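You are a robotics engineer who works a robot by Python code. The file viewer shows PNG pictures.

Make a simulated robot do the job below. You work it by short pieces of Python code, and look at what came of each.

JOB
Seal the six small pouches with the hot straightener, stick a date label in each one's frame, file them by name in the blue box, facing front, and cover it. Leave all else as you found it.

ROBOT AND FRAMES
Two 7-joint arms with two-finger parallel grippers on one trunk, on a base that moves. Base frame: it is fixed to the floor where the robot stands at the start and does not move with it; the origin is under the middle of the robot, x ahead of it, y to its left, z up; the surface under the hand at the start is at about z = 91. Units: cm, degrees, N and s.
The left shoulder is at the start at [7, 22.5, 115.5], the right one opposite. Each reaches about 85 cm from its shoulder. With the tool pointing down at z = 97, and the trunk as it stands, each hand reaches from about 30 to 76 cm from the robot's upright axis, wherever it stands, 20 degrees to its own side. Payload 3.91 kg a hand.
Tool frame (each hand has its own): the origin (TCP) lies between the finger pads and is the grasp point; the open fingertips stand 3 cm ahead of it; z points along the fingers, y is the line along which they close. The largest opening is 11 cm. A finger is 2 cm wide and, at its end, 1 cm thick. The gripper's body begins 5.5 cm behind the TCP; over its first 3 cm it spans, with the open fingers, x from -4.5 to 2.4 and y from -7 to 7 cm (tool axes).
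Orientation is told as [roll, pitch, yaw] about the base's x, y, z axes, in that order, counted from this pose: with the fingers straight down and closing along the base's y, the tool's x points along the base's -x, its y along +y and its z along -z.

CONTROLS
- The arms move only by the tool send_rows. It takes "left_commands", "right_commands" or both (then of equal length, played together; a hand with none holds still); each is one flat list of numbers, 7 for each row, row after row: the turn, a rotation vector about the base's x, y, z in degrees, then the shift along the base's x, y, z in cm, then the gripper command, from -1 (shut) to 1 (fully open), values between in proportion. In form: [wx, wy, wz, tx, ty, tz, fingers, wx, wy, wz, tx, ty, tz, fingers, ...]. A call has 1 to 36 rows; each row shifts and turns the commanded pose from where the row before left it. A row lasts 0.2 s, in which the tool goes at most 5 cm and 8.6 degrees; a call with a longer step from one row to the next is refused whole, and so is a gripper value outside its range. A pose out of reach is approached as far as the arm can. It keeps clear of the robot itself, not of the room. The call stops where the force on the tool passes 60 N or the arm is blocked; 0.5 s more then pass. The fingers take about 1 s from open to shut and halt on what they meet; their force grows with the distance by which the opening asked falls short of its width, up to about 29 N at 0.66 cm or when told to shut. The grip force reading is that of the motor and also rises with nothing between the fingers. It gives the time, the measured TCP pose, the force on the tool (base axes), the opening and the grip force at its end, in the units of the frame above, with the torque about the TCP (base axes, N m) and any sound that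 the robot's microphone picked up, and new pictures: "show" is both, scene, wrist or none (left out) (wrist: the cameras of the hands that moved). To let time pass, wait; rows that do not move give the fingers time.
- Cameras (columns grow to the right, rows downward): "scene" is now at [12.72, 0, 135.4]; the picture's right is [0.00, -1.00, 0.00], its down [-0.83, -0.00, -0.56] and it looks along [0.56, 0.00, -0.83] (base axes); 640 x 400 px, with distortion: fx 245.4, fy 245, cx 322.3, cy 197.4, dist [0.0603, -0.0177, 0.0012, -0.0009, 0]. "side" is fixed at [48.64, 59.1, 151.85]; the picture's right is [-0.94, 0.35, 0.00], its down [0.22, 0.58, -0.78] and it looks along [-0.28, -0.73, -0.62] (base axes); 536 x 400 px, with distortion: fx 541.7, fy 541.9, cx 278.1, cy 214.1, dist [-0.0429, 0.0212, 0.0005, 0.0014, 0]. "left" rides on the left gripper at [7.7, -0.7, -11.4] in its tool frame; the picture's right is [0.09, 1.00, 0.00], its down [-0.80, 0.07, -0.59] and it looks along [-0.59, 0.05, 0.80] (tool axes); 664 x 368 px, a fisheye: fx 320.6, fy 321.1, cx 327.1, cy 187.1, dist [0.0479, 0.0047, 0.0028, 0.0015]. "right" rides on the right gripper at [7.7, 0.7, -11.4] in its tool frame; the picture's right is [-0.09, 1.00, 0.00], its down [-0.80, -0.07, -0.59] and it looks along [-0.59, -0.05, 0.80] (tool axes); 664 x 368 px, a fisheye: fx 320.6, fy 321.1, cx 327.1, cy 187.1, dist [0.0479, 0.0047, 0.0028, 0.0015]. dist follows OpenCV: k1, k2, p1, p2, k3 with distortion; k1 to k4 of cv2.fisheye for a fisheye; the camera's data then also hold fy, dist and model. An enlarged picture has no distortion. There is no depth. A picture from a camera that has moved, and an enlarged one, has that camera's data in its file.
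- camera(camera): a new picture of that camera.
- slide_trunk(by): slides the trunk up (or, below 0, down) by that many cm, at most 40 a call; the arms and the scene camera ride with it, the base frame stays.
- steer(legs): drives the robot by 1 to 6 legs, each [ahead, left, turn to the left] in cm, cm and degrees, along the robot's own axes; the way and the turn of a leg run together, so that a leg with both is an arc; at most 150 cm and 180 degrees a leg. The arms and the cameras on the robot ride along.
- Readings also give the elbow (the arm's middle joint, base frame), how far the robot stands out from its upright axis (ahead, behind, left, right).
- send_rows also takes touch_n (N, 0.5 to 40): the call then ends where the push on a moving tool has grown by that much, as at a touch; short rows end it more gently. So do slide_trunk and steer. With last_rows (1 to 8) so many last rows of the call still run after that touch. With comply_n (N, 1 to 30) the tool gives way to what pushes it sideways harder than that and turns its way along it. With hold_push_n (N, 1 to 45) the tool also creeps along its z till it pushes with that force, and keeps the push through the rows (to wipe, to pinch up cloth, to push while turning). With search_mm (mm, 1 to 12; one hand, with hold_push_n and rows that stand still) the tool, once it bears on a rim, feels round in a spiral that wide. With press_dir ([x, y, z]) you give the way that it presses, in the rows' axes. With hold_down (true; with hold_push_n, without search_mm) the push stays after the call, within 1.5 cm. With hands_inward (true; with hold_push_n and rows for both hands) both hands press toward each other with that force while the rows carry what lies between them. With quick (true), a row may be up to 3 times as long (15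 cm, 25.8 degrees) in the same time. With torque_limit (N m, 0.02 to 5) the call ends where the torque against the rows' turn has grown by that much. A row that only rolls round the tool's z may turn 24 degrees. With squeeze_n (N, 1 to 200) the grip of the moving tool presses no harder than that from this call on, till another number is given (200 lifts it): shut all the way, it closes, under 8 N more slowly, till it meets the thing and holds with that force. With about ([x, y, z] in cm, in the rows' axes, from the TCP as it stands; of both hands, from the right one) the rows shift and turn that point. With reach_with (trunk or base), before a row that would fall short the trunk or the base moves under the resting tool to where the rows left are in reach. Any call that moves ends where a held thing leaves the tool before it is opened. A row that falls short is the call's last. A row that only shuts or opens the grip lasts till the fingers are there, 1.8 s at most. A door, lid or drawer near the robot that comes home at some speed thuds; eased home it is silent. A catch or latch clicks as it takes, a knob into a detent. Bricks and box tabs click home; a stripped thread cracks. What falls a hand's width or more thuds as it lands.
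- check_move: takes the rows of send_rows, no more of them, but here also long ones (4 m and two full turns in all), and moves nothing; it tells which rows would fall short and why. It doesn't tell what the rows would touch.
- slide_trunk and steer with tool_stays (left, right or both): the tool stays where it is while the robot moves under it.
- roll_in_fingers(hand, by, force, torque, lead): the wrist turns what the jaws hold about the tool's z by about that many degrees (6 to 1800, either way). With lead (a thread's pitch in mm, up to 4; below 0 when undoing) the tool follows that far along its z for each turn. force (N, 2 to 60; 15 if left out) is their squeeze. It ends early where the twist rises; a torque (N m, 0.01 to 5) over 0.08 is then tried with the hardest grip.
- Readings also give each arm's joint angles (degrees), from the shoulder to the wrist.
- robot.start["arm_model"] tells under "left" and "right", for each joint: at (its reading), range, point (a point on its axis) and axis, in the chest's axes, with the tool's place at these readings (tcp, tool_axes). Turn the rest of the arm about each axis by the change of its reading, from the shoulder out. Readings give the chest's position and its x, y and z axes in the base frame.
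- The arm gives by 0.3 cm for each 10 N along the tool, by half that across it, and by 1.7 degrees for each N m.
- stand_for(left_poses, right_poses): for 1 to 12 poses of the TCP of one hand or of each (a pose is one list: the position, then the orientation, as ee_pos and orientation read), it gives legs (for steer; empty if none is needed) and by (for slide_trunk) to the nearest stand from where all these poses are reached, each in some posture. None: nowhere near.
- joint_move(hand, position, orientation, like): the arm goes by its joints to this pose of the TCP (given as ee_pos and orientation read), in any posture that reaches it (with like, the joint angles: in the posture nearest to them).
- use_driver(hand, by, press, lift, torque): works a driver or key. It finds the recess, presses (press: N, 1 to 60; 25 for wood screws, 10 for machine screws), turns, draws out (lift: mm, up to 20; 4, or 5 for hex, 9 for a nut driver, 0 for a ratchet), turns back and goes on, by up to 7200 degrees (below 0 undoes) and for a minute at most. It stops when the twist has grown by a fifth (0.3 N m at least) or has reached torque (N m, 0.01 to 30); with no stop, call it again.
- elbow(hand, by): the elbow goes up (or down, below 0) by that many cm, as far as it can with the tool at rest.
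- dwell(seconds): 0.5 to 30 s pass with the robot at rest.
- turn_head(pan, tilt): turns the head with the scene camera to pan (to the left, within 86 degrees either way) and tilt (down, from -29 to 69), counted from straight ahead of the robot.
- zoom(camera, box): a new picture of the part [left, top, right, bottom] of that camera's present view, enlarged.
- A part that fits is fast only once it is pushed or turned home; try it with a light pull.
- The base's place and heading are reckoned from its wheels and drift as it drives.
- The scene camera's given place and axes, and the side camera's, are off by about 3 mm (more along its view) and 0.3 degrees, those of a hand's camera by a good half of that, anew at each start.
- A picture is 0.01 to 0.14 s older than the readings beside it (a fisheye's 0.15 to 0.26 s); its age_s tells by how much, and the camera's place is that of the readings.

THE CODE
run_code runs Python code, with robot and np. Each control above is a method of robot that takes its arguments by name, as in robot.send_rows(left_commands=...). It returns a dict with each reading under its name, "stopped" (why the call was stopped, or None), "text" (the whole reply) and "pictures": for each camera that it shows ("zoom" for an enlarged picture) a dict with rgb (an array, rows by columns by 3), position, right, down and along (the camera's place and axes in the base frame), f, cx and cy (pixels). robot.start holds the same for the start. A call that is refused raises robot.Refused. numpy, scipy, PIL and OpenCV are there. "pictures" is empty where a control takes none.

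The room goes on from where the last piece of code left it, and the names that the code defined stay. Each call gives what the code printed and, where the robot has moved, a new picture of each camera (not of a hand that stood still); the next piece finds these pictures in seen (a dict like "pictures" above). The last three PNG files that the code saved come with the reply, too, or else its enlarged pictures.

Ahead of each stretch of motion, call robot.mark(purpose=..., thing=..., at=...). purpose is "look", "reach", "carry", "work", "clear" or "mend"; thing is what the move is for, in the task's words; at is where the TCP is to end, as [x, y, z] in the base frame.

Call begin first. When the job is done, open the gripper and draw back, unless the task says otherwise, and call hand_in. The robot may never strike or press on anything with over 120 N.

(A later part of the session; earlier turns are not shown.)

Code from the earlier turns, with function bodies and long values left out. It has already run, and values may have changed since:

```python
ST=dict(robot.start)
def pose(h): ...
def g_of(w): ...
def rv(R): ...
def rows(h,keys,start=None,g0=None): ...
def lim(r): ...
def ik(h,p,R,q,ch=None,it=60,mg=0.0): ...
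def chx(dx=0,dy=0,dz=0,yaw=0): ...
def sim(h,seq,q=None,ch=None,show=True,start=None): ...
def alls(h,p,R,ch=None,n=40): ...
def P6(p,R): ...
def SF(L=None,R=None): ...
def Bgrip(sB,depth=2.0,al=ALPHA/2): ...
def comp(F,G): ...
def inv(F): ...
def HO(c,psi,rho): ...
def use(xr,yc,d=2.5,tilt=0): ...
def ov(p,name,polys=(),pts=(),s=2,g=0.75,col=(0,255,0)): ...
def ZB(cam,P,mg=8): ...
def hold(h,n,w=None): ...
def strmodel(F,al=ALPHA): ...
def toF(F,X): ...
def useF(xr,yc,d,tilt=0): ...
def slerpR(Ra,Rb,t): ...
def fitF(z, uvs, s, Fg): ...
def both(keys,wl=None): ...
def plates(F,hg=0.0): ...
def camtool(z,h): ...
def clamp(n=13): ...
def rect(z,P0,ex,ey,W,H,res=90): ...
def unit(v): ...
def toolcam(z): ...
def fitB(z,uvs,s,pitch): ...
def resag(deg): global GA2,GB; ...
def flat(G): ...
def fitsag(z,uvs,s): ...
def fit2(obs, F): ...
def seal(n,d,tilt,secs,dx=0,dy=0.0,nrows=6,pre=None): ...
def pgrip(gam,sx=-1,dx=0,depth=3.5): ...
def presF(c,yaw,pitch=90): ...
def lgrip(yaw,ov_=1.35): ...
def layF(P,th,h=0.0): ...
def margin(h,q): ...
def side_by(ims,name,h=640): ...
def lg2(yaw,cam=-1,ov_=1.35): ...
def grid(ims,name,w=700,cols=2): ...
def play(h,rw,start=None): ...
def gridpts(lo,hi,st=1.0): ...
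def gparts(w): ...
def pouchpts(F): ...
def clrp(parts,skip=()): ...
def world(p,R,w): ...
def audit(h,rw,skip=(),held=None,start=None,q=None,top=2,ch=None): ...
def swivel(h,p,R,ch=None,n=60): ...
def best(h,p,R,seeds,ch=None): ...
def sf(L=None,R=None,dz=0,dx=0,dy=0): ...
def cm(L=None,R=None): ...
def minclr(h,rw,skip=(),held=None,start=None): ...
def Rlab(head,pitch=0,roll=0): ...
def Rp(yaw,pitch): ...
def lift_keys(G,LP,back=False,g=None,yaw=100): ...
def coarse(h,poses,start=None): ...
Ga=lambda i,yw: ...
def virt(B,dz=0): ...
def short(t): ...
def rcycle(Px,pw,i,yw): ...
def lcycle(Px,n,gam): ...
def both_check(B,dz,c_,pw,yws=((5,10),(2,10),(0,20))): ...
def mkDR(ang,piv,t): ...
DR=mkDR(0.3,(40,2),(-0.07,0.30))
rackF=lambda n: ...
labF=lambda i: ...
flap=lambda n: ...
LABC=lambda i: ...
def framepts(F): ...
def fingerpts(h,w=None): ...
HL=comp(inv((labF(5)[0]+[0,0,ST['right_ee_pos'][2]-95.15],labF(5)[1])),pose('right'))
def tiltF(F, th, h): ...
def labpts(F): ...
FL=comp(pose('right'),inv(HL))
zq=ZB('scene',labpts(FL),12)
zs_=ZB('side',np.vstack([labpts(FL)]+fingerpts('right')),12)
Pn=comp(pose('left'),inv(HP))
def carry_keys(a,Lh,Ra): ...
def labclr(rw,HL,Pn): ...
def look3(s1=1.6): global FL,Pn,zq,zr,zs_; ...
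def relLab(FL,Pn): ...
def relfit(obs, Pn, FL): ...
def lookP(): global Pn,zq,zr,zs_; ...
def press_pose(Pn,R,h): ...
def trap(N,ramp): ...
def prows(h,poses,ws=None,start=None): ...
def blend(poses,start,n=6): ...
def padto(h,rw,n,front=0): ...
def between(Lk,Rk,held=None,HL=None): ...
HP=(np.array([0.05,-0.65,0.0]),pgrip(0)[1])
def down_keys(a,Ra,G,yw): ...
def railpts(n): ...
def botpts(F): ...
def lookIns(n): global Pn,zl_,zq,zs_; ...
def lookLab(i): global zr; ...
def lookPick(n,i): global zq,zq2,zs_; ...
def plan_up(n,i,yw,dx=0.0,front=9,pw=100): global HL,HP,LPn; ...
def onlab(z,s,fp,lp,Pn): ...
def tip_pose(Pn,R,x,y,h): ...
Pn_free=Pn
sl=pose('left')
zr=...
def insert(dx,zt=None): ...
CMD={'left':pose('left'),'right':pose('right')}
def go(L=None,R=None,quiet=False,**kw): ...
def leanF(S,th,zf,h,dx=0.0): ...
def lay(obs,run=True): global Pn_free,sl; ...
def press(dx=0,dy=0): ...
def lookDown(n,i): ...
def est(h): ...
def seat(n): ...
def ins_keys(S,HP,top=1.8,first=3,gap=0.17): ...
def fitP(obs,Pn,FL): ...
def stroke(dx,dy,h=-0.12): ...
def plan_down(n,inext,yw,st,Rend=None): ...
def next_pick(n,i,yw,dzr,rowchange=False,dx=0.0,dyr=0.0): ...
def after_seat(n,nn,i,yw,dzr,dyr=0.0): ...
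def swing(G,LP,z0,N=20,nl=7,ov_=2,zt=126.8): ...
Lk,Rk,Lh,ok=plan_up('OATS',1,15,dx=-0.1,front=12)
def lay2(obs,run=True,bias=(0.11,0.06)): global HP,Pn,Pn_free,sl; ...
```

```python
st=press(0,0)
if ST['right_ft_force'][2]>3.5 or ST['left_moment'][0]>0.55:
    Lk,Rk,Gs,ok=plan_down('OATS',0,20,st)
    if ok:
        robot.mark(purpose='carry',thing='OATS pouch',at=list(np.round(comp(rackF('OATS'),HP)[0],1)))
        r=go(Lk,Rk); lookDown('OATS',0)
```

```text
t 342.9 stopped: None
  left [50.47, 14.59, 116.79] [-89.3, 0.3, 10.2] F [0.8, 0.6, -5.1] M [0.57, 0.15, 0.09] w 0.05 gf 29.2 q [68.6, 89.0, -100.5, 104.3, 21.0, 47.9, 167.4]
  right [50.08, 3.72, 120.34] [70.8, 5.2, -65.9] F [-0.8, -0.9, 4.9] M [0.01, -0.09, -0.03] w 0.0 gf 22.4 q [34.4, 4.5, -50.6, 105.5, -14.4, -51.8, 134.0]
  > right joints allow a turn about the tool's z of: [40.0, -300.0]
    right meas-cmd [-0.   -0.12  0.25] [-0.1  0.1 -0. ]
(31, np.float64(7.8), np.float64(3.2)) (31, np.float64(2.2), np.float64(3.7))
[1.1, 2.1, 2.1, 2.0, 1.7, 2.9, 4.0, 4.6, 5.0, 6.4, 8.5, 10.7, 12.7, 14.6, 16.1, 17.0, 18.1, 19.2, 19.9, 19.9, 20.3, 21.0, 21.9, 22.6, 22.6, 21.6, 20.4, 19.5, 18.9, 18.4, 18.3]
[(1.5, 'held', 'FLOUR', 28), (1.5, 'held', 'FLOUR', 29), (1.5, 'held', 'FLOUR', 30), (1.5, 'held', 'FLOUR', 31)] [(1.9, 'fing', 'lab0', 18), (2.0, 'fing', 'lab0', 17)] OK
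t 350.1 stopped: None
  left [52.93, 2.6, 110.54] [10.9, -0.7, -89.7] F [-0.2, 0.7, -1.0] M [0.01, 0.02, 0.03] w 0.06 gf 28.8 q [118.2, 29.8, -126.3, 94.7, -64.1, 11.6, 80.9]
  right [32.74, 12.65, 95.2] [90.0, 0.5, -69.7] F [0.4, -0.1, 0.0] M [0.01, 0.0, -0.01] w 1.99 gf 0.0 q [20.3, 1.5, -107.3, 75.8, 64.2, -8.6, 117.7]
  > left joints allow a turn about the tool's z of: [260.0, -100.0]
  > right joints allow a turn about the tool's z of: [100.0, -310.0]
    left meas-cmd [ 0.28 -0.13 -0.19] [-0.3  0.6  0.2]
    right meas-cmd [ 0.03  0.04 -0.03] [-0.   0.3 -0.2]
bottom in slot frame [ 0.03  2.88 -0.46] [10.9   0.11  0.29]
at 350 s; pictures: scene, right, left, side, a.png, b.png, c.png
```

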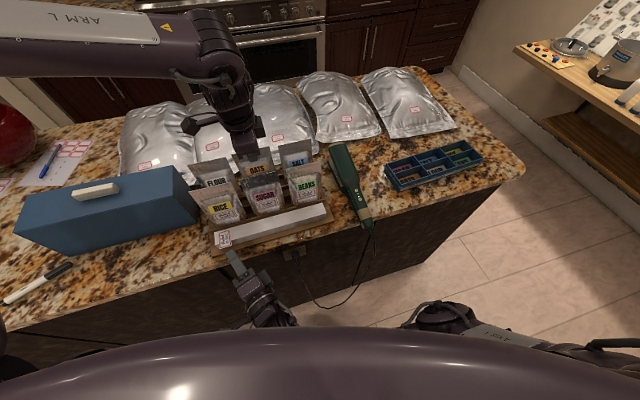

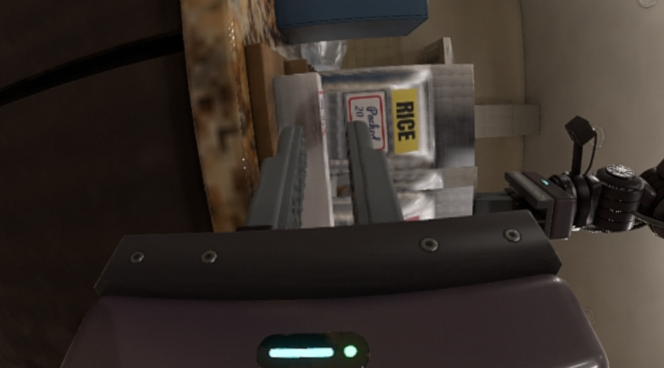

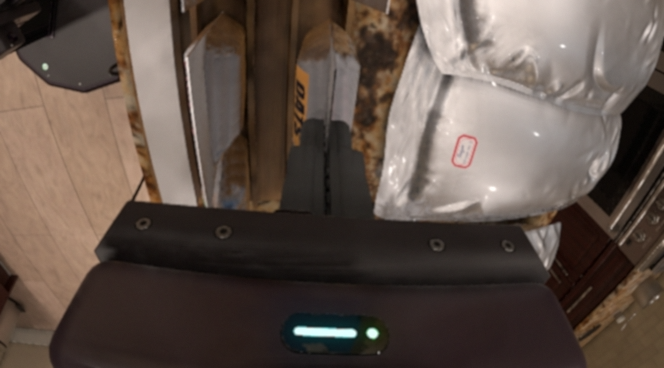

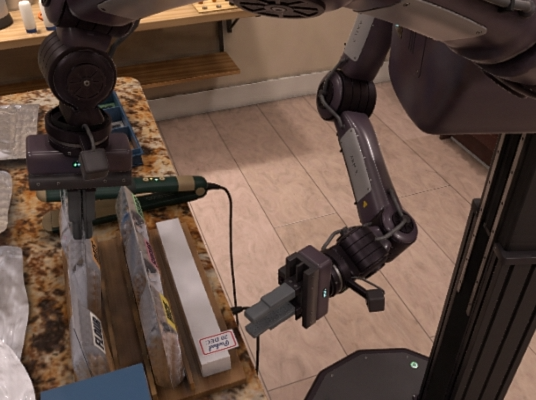

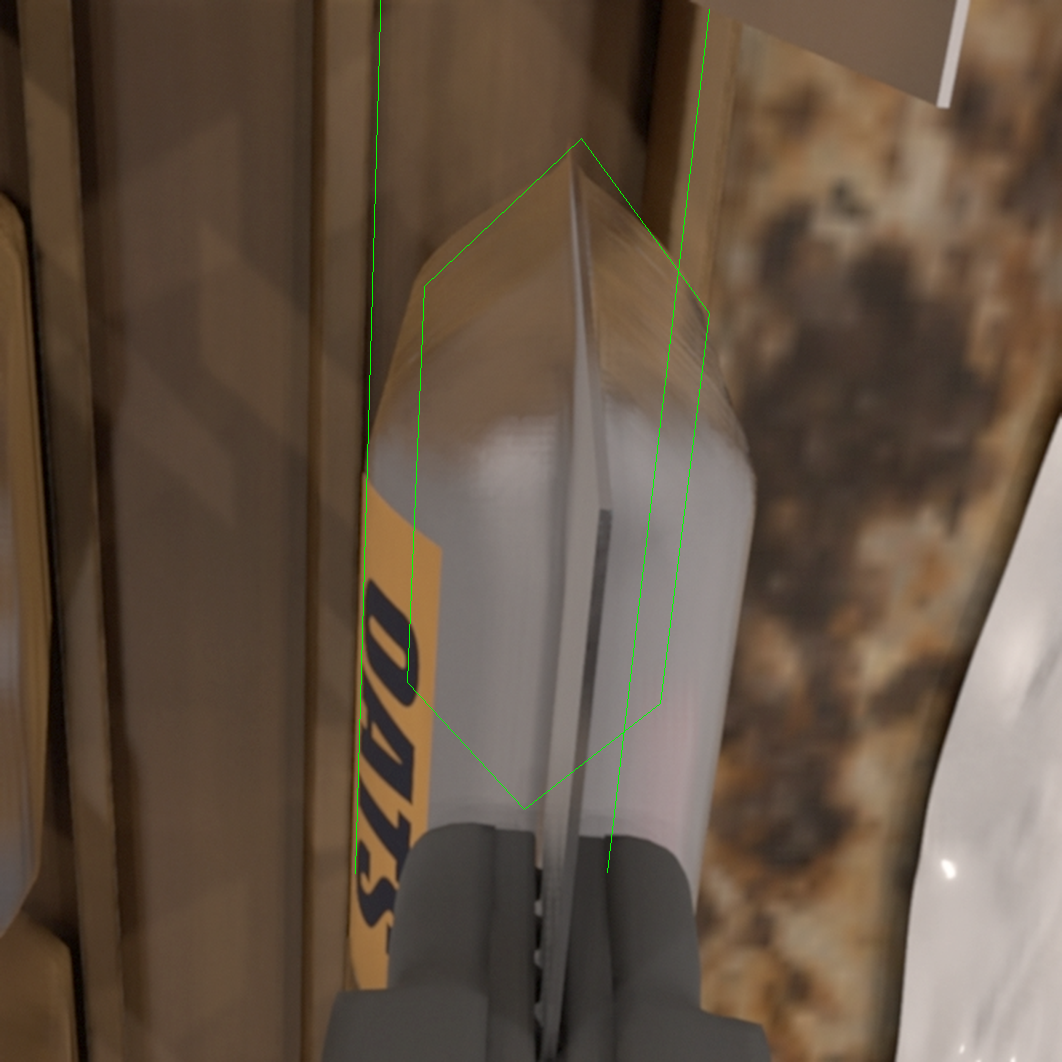

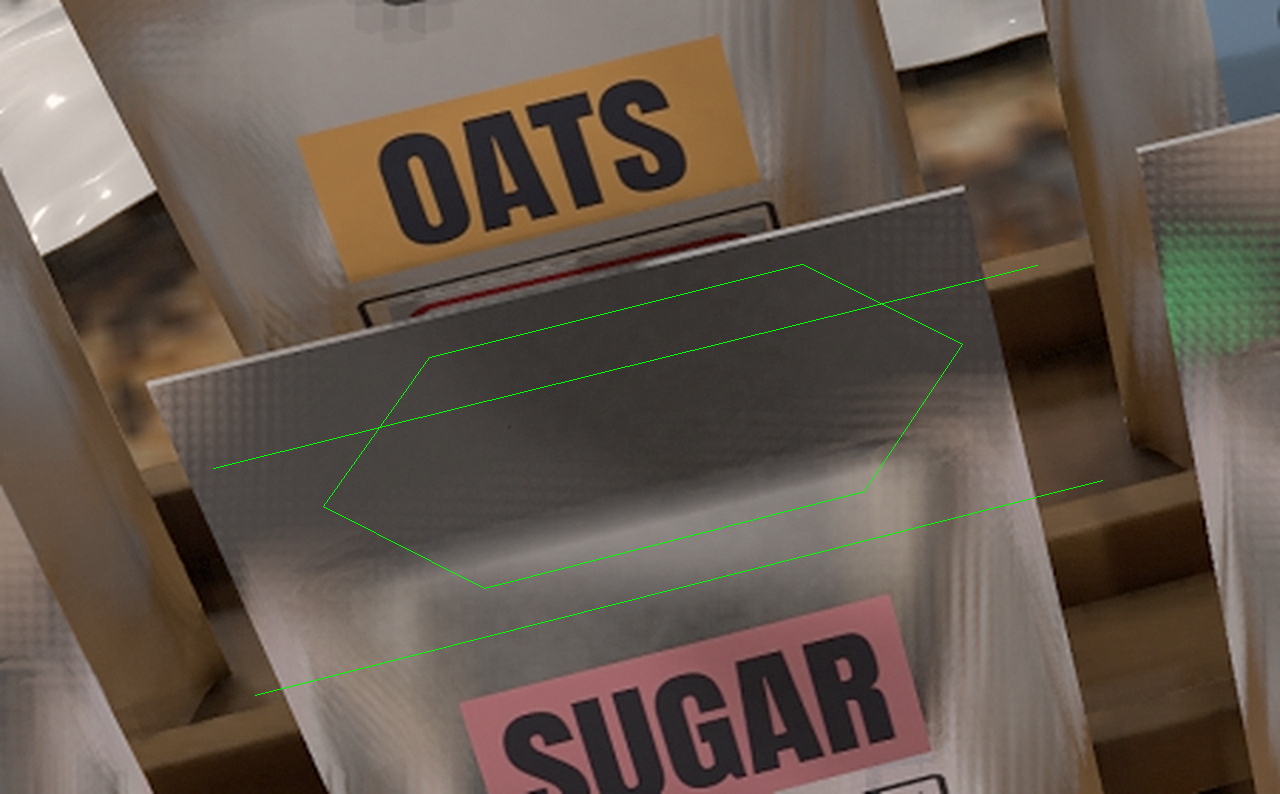

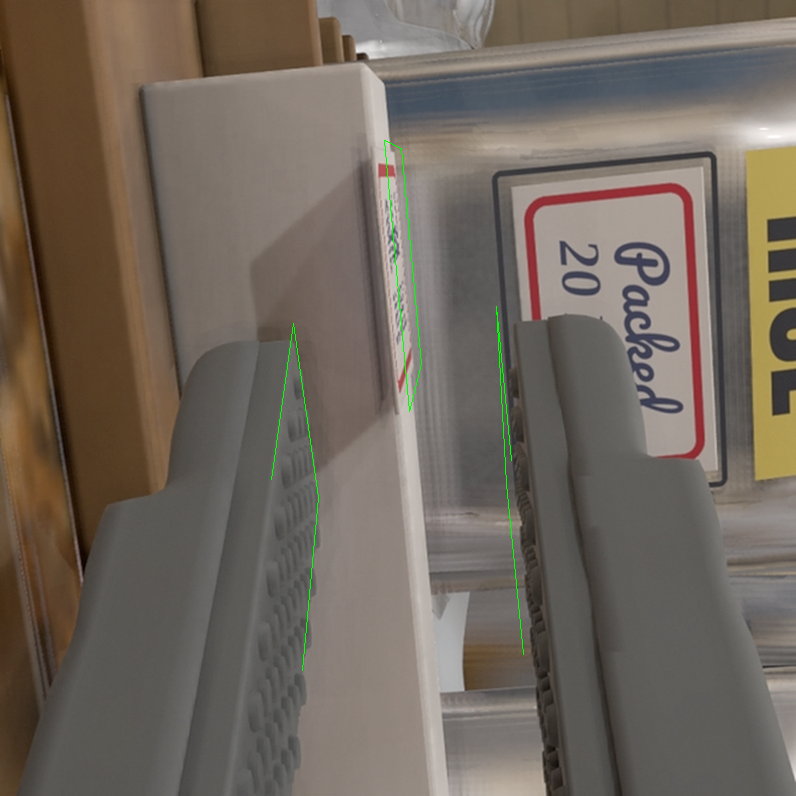

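```python
CMD['left']=(CMD['left'][0]+[0.22,-0.15,-0.08],CMD['left'][1])
Lk=rows('left',ins_keys(rackF('OATS'),HP,first=2),start=est('left'))
print(lim(Lk),short(cm(Lk,None)))
r=go(Lk,None,touch_n=5)
after_seat('OATS','FLOUR',0,20,-0.15)
```

```text
(8, np.float64(2.9), np.float64(1.1)) OK
t 352.9 stopped: None
  left [55.41, 2.49, 107.78] [-0.1, -0.3, -89.7] F [0.5, -1.1, -1.7] M [0.0, -0.04, 0.02] w 0.06 gf 28.8 q [111.2, 23.5, -128.0, 76.8, -65.4, 25.4, 70.8]
  right [32.73, 12.66, 95.21] [90.0, 0.5, -69.7] F [0.7, 0.1, 0.5] M [-0.01, 0.02, 0.02] w 1.99 gf 0.0 q [20.2, 1.5, -107.3, 75.9, 64.3, -8.7, 117.6]
  > left joints allow a turn about the tool's z of: [250.0, -110.0]
    left meas-cmd [-0.05 -0.07 -0.12] [-0.   0.4  0.1]
seat [ 0.08 -0.16  0.08]
OK [21.0, 20.7, 20.3, 19.9, 19.3, 18.4, 17.5, 16.7, 16.3, 17.6, 17.6] [(0.7, 'fing', 'FLOURf', 9), (0.8, 'fing', 'FLOURf', 8), (0.9, 'fing', 'FLOURf', 7)]
t 356.6 stopped: None
  left [55.57, 13.7, 107.87] [-0.2, -0.1, -89.8] F [0.0, 0.2, 0.1] M [-0.01, -0.04, 0.02] w 0.07 gf 28.3 q [114.8, 40.5, -130.2, 85.5, -67.8, 20.3, 60.7]
  right [35.97, 13.75, 95.05] [89.9, 0.0, -69.7] F [0.5, -0.3, 0.3] M [-0.01, 0.0, 0.01] w 0.0 gf 27.2 q [21.9, -2.1, -105.0, 70.0, 60.7, -9.1, 120.6]
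  > left joints allow a turn about the tool's z of: [240.0, -120.0]
  > right joints allow a turn about the tool's z of: [90.0, -150.0]
    left meas-cmd [ 0.11 -0.04  0.06] [-0.1  0.4 -0. ]
    right meas-cmd [ 0.06 -0.03 -0.02] [-0.   0.2 -0.1]
at 357 s; pictures: scene, right, left, side, a.png, b.png
```

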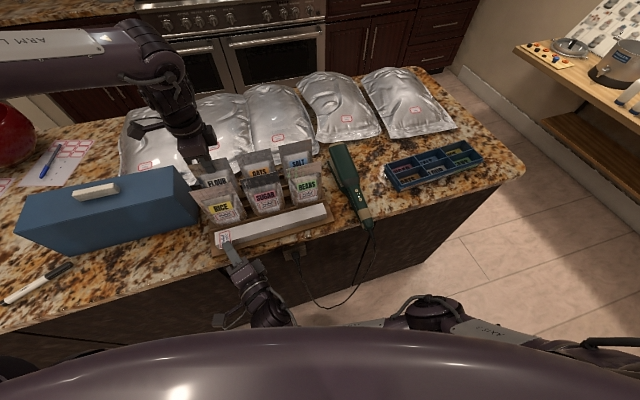

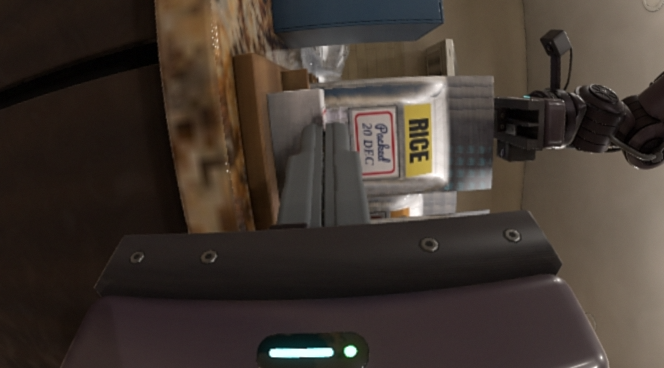

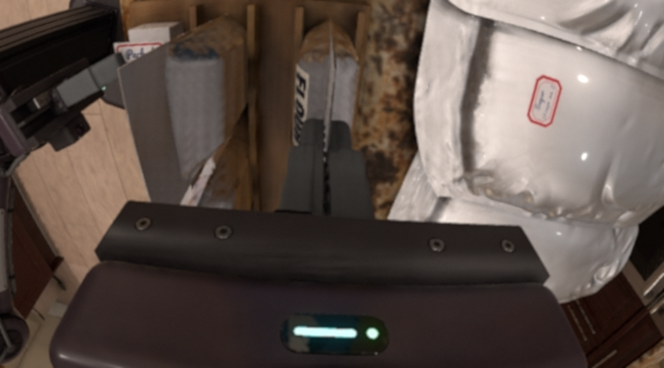

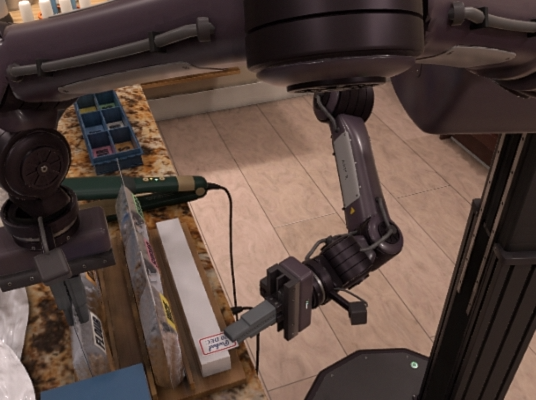

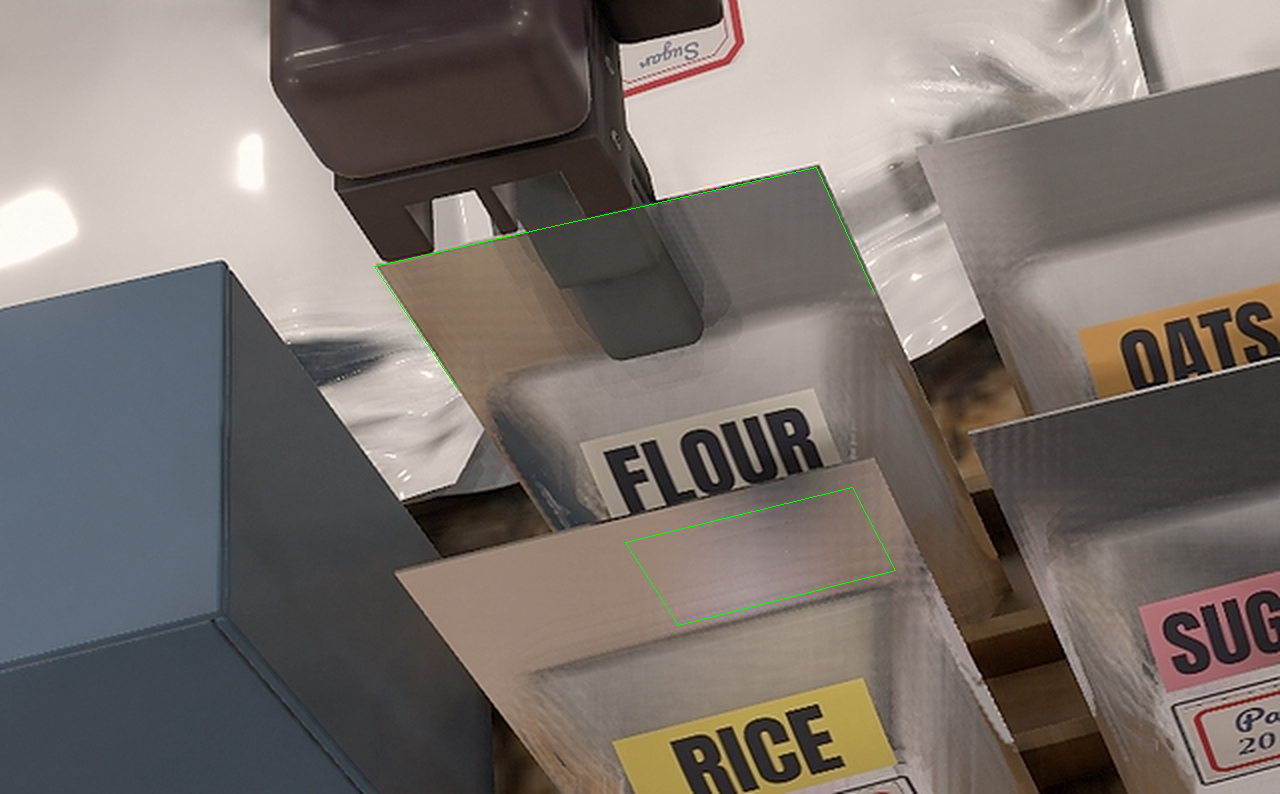

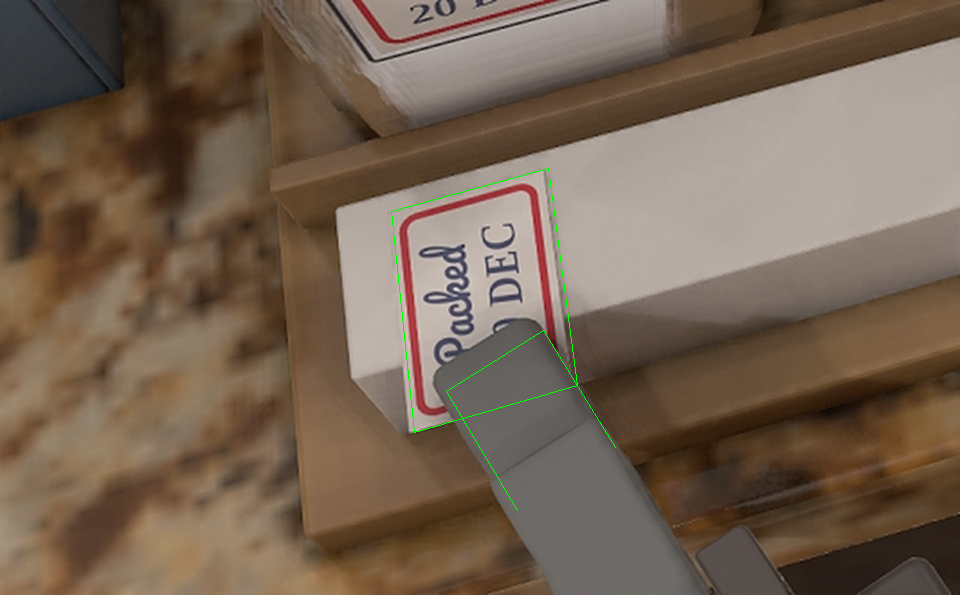

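```python
BOXP=np.array([[41,-36,95],[53,-36,95],[53,-68,95],[41,-68,95],[41,-36,91]],float)
zbox1=ZB('scene',BOXP,5); zbox1s=ZB('side',BOXP,8)
zlid1=ZB('scene',np.array([[50,22,105],[60,22,105],[60,54,105],[50,54,105],[50,54,91],[50,22,91]],float),6)
zlid1h=ZB('scene',np.array([[53,32,105],[57,32,108],[57,44,108],[53,44,105]],float),6)
DR1=DR
Lk,Rk,Lh,ok=plan_up('FLOUR',0,20,dx=-0.08,front=12)
if ok:
    robot.mark(purpose='carry',thing='date label',at=list(np.round(Lh[0],1)))
    r=go(Lk,Rk); look3(); print(relLab(FL,Pn))
```

```text
HP [ 0.   -0.38  0.  ] HL [-4.16 -1.08  0.  ] (34, np.float64(7.9), np.float64(3.8)) (34, np.float64(2.2), np.float64(4.1))
[11.1, 11.1, 12.0, 13.8, 16.4, 18.4, 18.8, 18.2, 17.6, 17.1, 17.1, 17.0, 16.5, 16.0, 16.0, 15.6, 15.1, 14.8, 14.1, 12.6, 9.7, 6.9, 4.3, 2.6, 2.2, 2.1, 2.3, 2.3, 2.2, 2.2, 2.1, 1.9, 1.2, 0.8]
[(2.4, 'body', 'RICEf', 23), (2.4, 'body', 'RICEf', 24)] [(2.3, 'fing', 'bar', 1), (4.3, 'fing', 'bar', 2)] OK
t 364.6 stopped: None
  left [50.25, 14.66, 116.9] [-90.0, 0.2, 9.7] F [-1.4, 0.9, -1.1] M [0.13, 0.03, 0.01] w 0.07 gf 29.8 q [75.1, 89.0, -107.3, 104.3, 22.5, 48.3, 168.1]
  right [48.27, 3.24, 121.98] [71.1, 6.6, -61.2] F [-0.3, 0.7, -0.2] M [-0.01, 0.02, -0.01] w 0.0 gf 27.4 q [36.7, 7.5, -47.0, 109.1, -29.0, -49.2, 146.6]
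  > left joints allow a turn about the tool's z of: [340.0, 0.0]
  > right joints allow a turn about the tool's z of: [50.0, -350.0]
    left meas-cmd [ 0.03  0.15 -0.14] [-0.4  0.1 -0.2]
    right meas-cmd [-0.15 -0.07 -0.08] [-0.2  0.2 -0.1]
(array([ 2.28, -0.2 ,  0.94]), array([-0.15, 19.78,  0.2 ]))
at 365 s; pictures: scene, right, left, side, a.png, b.png, c.png
```

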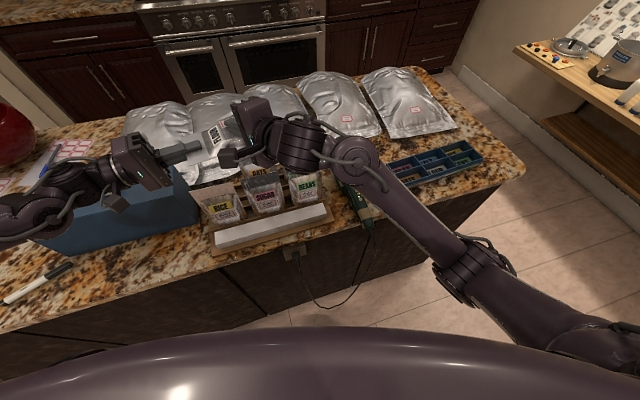

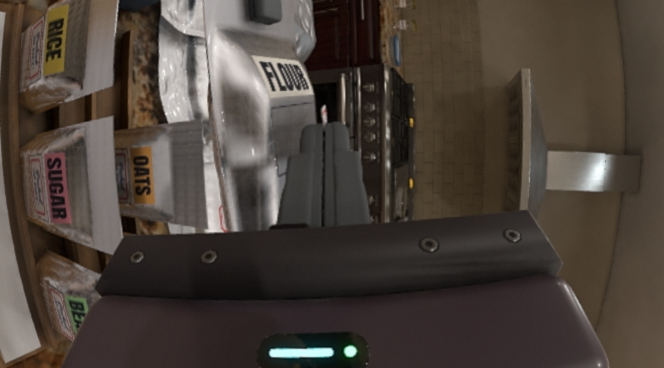

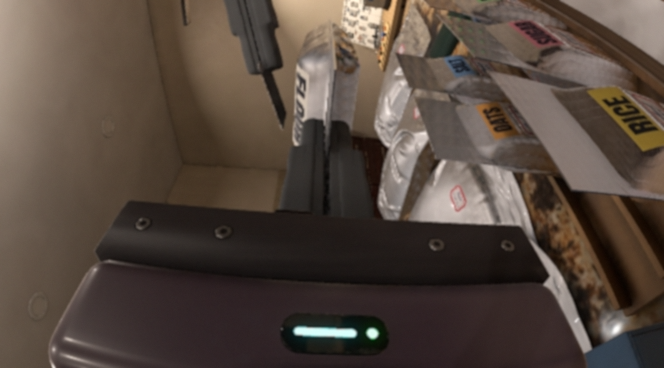

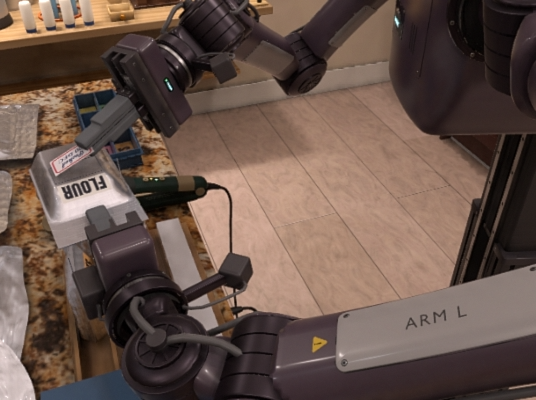

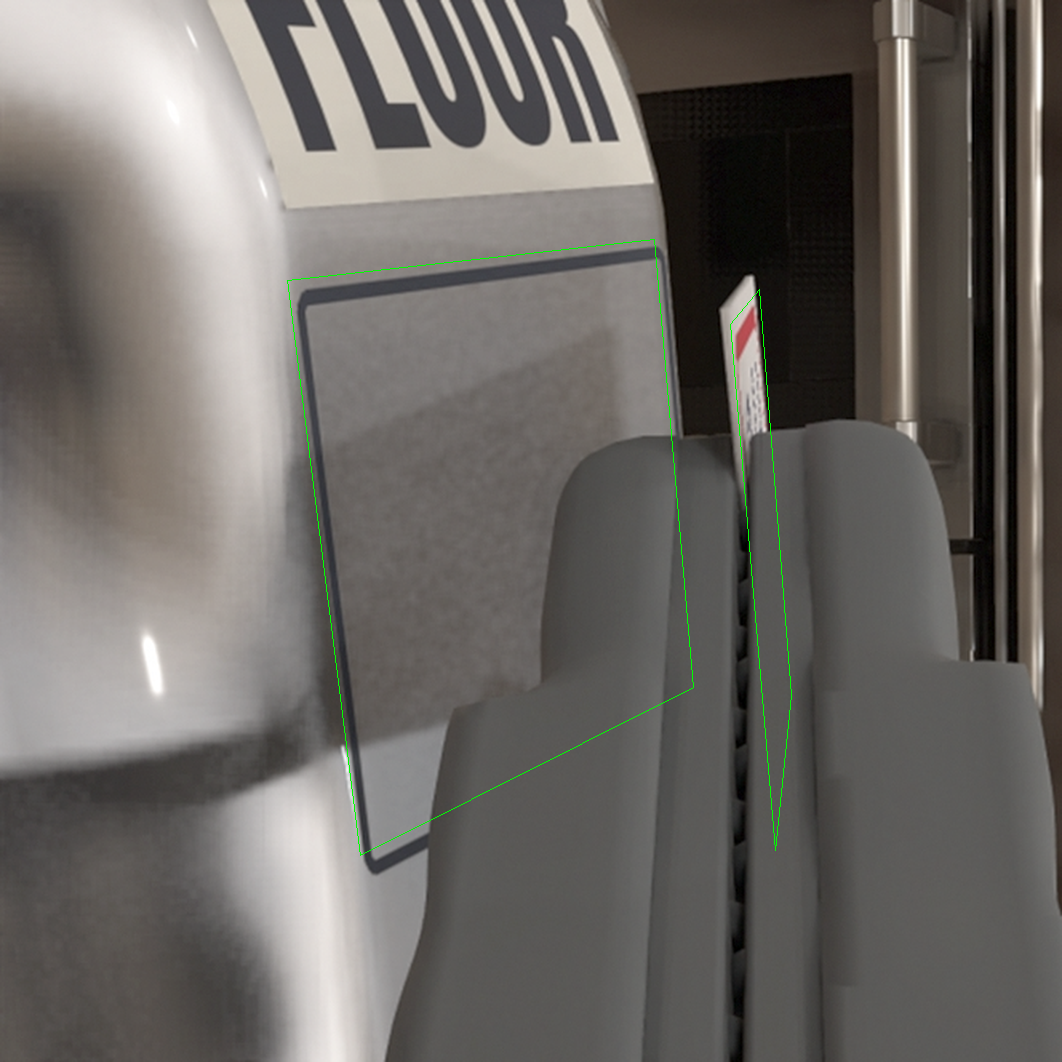

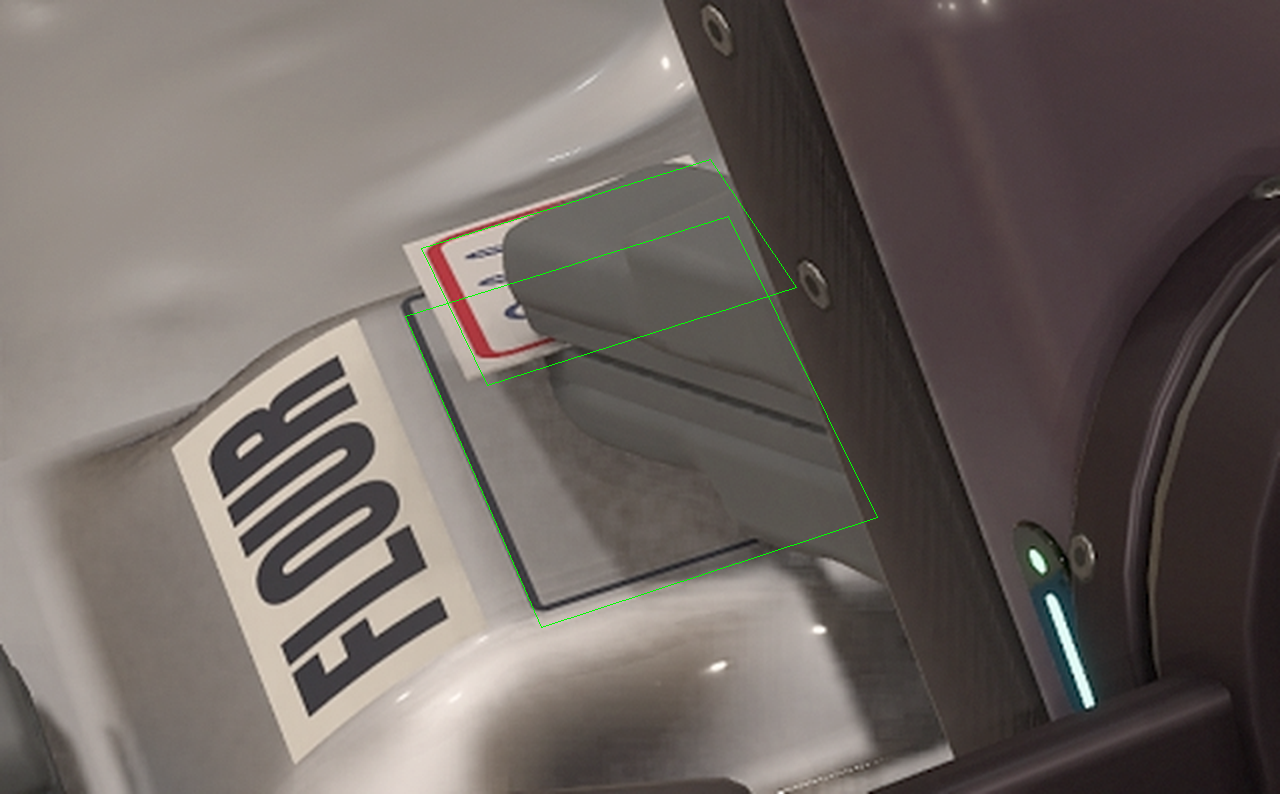

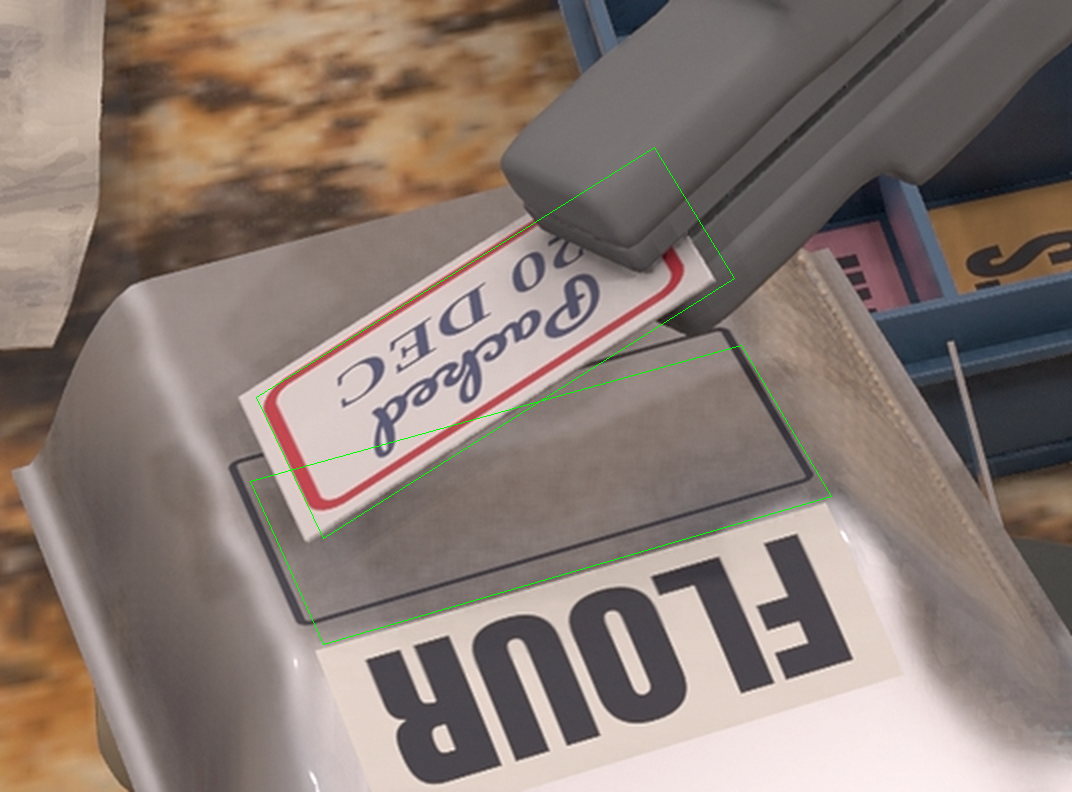

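```python
out=lay2([(zr,1.6,{0:(302,298),1:(660,252),3:(374,868)},{1:(751,276)}),(zq,2,{0:(539,609),1:(405,303)},{1:(402,245),0:(468,380)}),(zs_,2,{0:(812,478),1:(302,624),2:(232,464),3:(722,329)},{1:(308,539),2:(239,397),0:(716,281)})])
print(out)
```

```text
fit [-0.03 -0.2   0.16 -0.18] 0.034
far [ 2.3  -0.    0.79] [-0.19 19.78  0.37] move [ 0.21  0.1  -0.91]
t 369.0 stopped: None
  left [50.24, 14.64, 116.91] [-90.0, 0.2, 9.7] F [-1.2, 0.4, -1.4] M [0.14, 0.04, -0.01] w 0.07 gf 29.6 q [75.1, 88.9, -107.3, 104.3, 22.5, 48.2, 168.1]
  right [47.3, 3.19, 122.24] [70.7, 6.8, -61.8] F [-0.7, 0.3, -0.2] M [-0.01, 0.0, 0.0] w 0.0 gf 22.6 q [35.3, 7.5, -46.6, 111.3, -29.0, -51.2, 146.6]
  > right joints allow a turn about the tool's z of: [50.0, -360.0]
    right meas-cmd [-0.01 -0.04  0.06] [-0.3  0.4 -0.3]
None
at 369 s; pictures: scene, right, side, a.png, b.png, c.png
```

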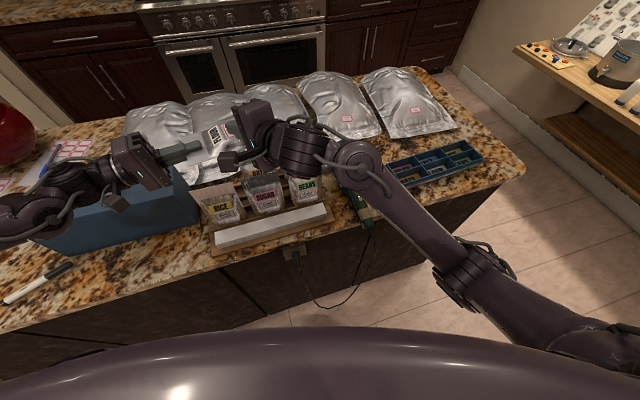

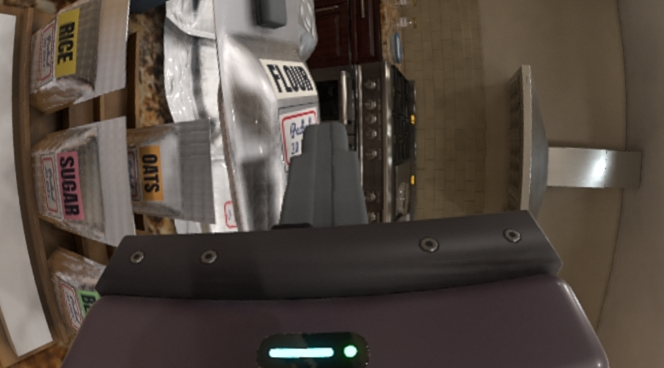

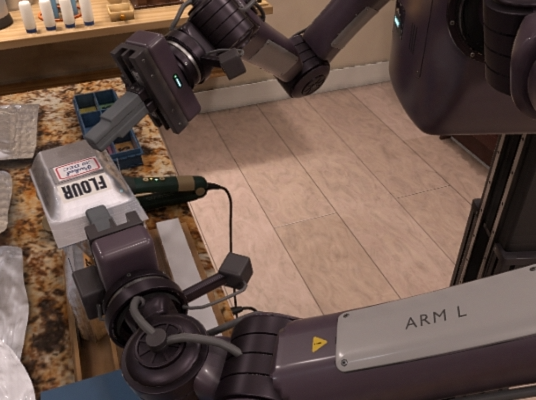

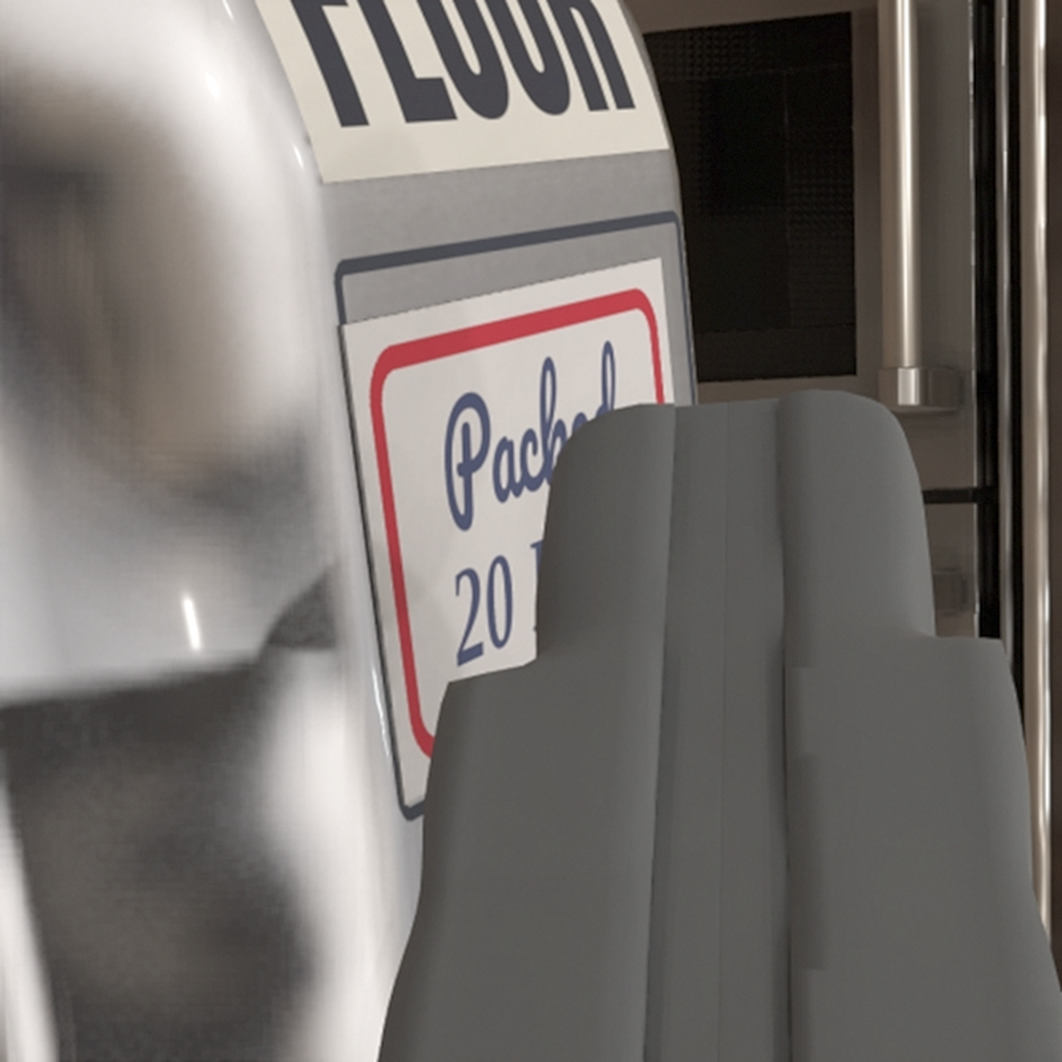

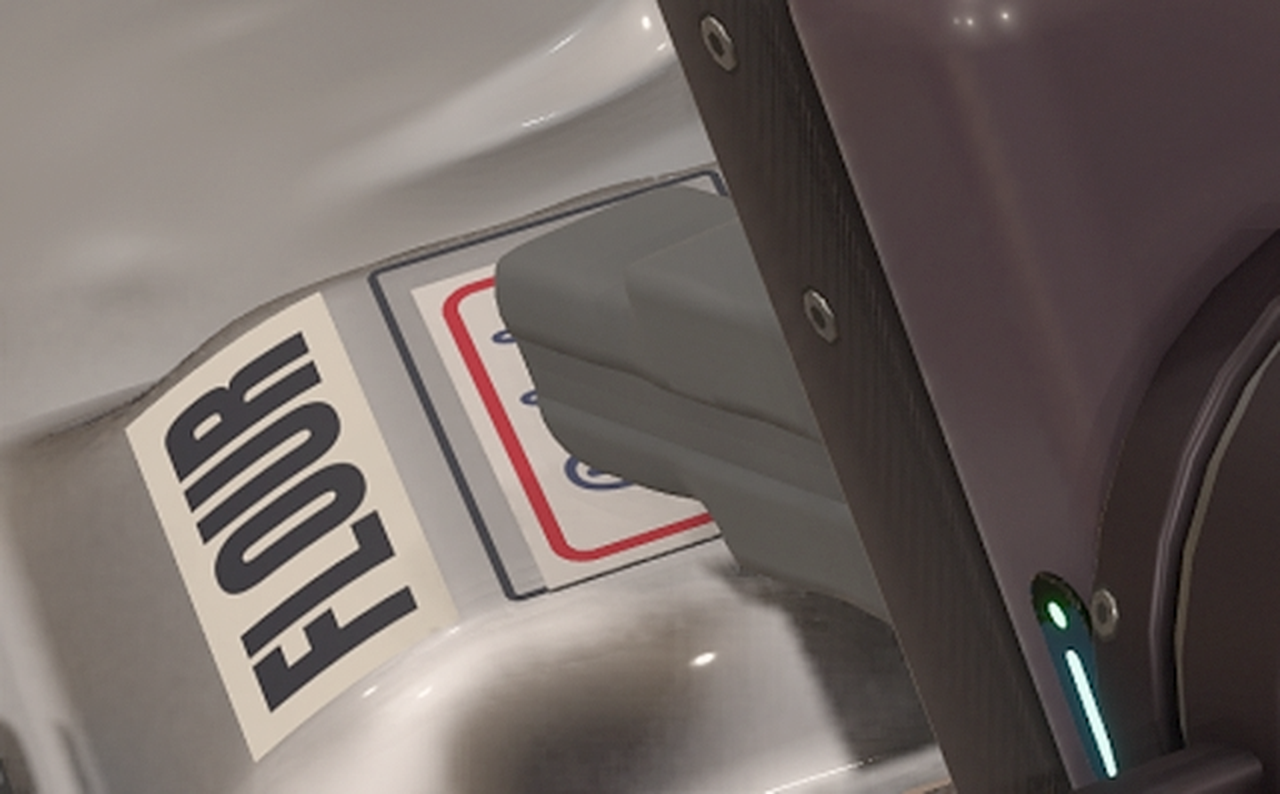

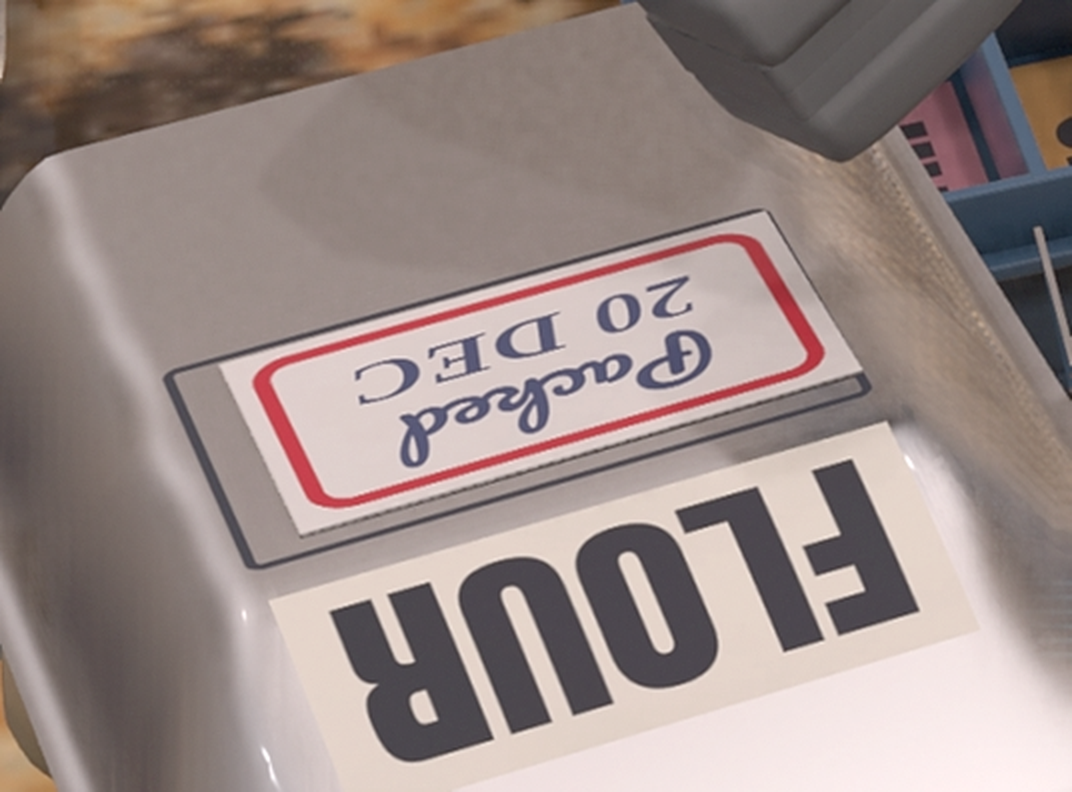

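```python
import inspect
import cv2
fr=np.float32([[868,392],[252,568],[167,375],[766,209]]); W=np.float32([[-2.6,1.7],[2.6,1.7],[2.6,-1.7],[-2.6,-1.7]])
Hh=cv2.getPerspectiveTransform(fr,W)
lb=np.float32([[860,373],[301,536],[219,364],[767,211]])
q=cv2.perspectiveTransform(lb[None],Hh)[0]; print(q, q.mean(0))
```

```text
[[-2.62  1.37]
 [ 2.14  1.43]
 [ 2.17 -1.64]
 [-2.6  -1.66]] [-0.23 -0.13]
at 369 s; pictures: none, as the robot has not moved
```

```python
robot.mark(purpose='work',thing='date label on FLOUR',at=list(np.round(tip_pose(Pn_free,pose('right')[1],0,0,-0.12),1)))
st=stroke(0.25,0.14)
```

```text
t 370.7 stopped: None
  left [50.36, 14.71, 116.85] [-89.7, 0.3, 10.3] F [0.6, 0.9, -3.3] M [0.31, 0.08, 0.16] w 0.07 gf 28.5 q [75.2, 89.2, -107.3, 104.5, 21.9, 47.9, 167.9]
  right [50.02, 3.52, 120.66] [70.8, 6.8, -62.0] F [-1.1, -2.3, 2.3] M [-0.05, 0.02, -0.03] w 0.0 gf 22.8 q [37.2, 6.9, -48.7, 105.2, -25.0, -47.2, 143.9]
  > right joints allow a turn about the tool's z of: [50.0, -330.0]
    right meas-cmd [ 0.13 -0.18  0.  ] [-0.3  0.3 -0.5]
at 371 s; pictures: scene, right, side, a.png, b.png, c.png
```

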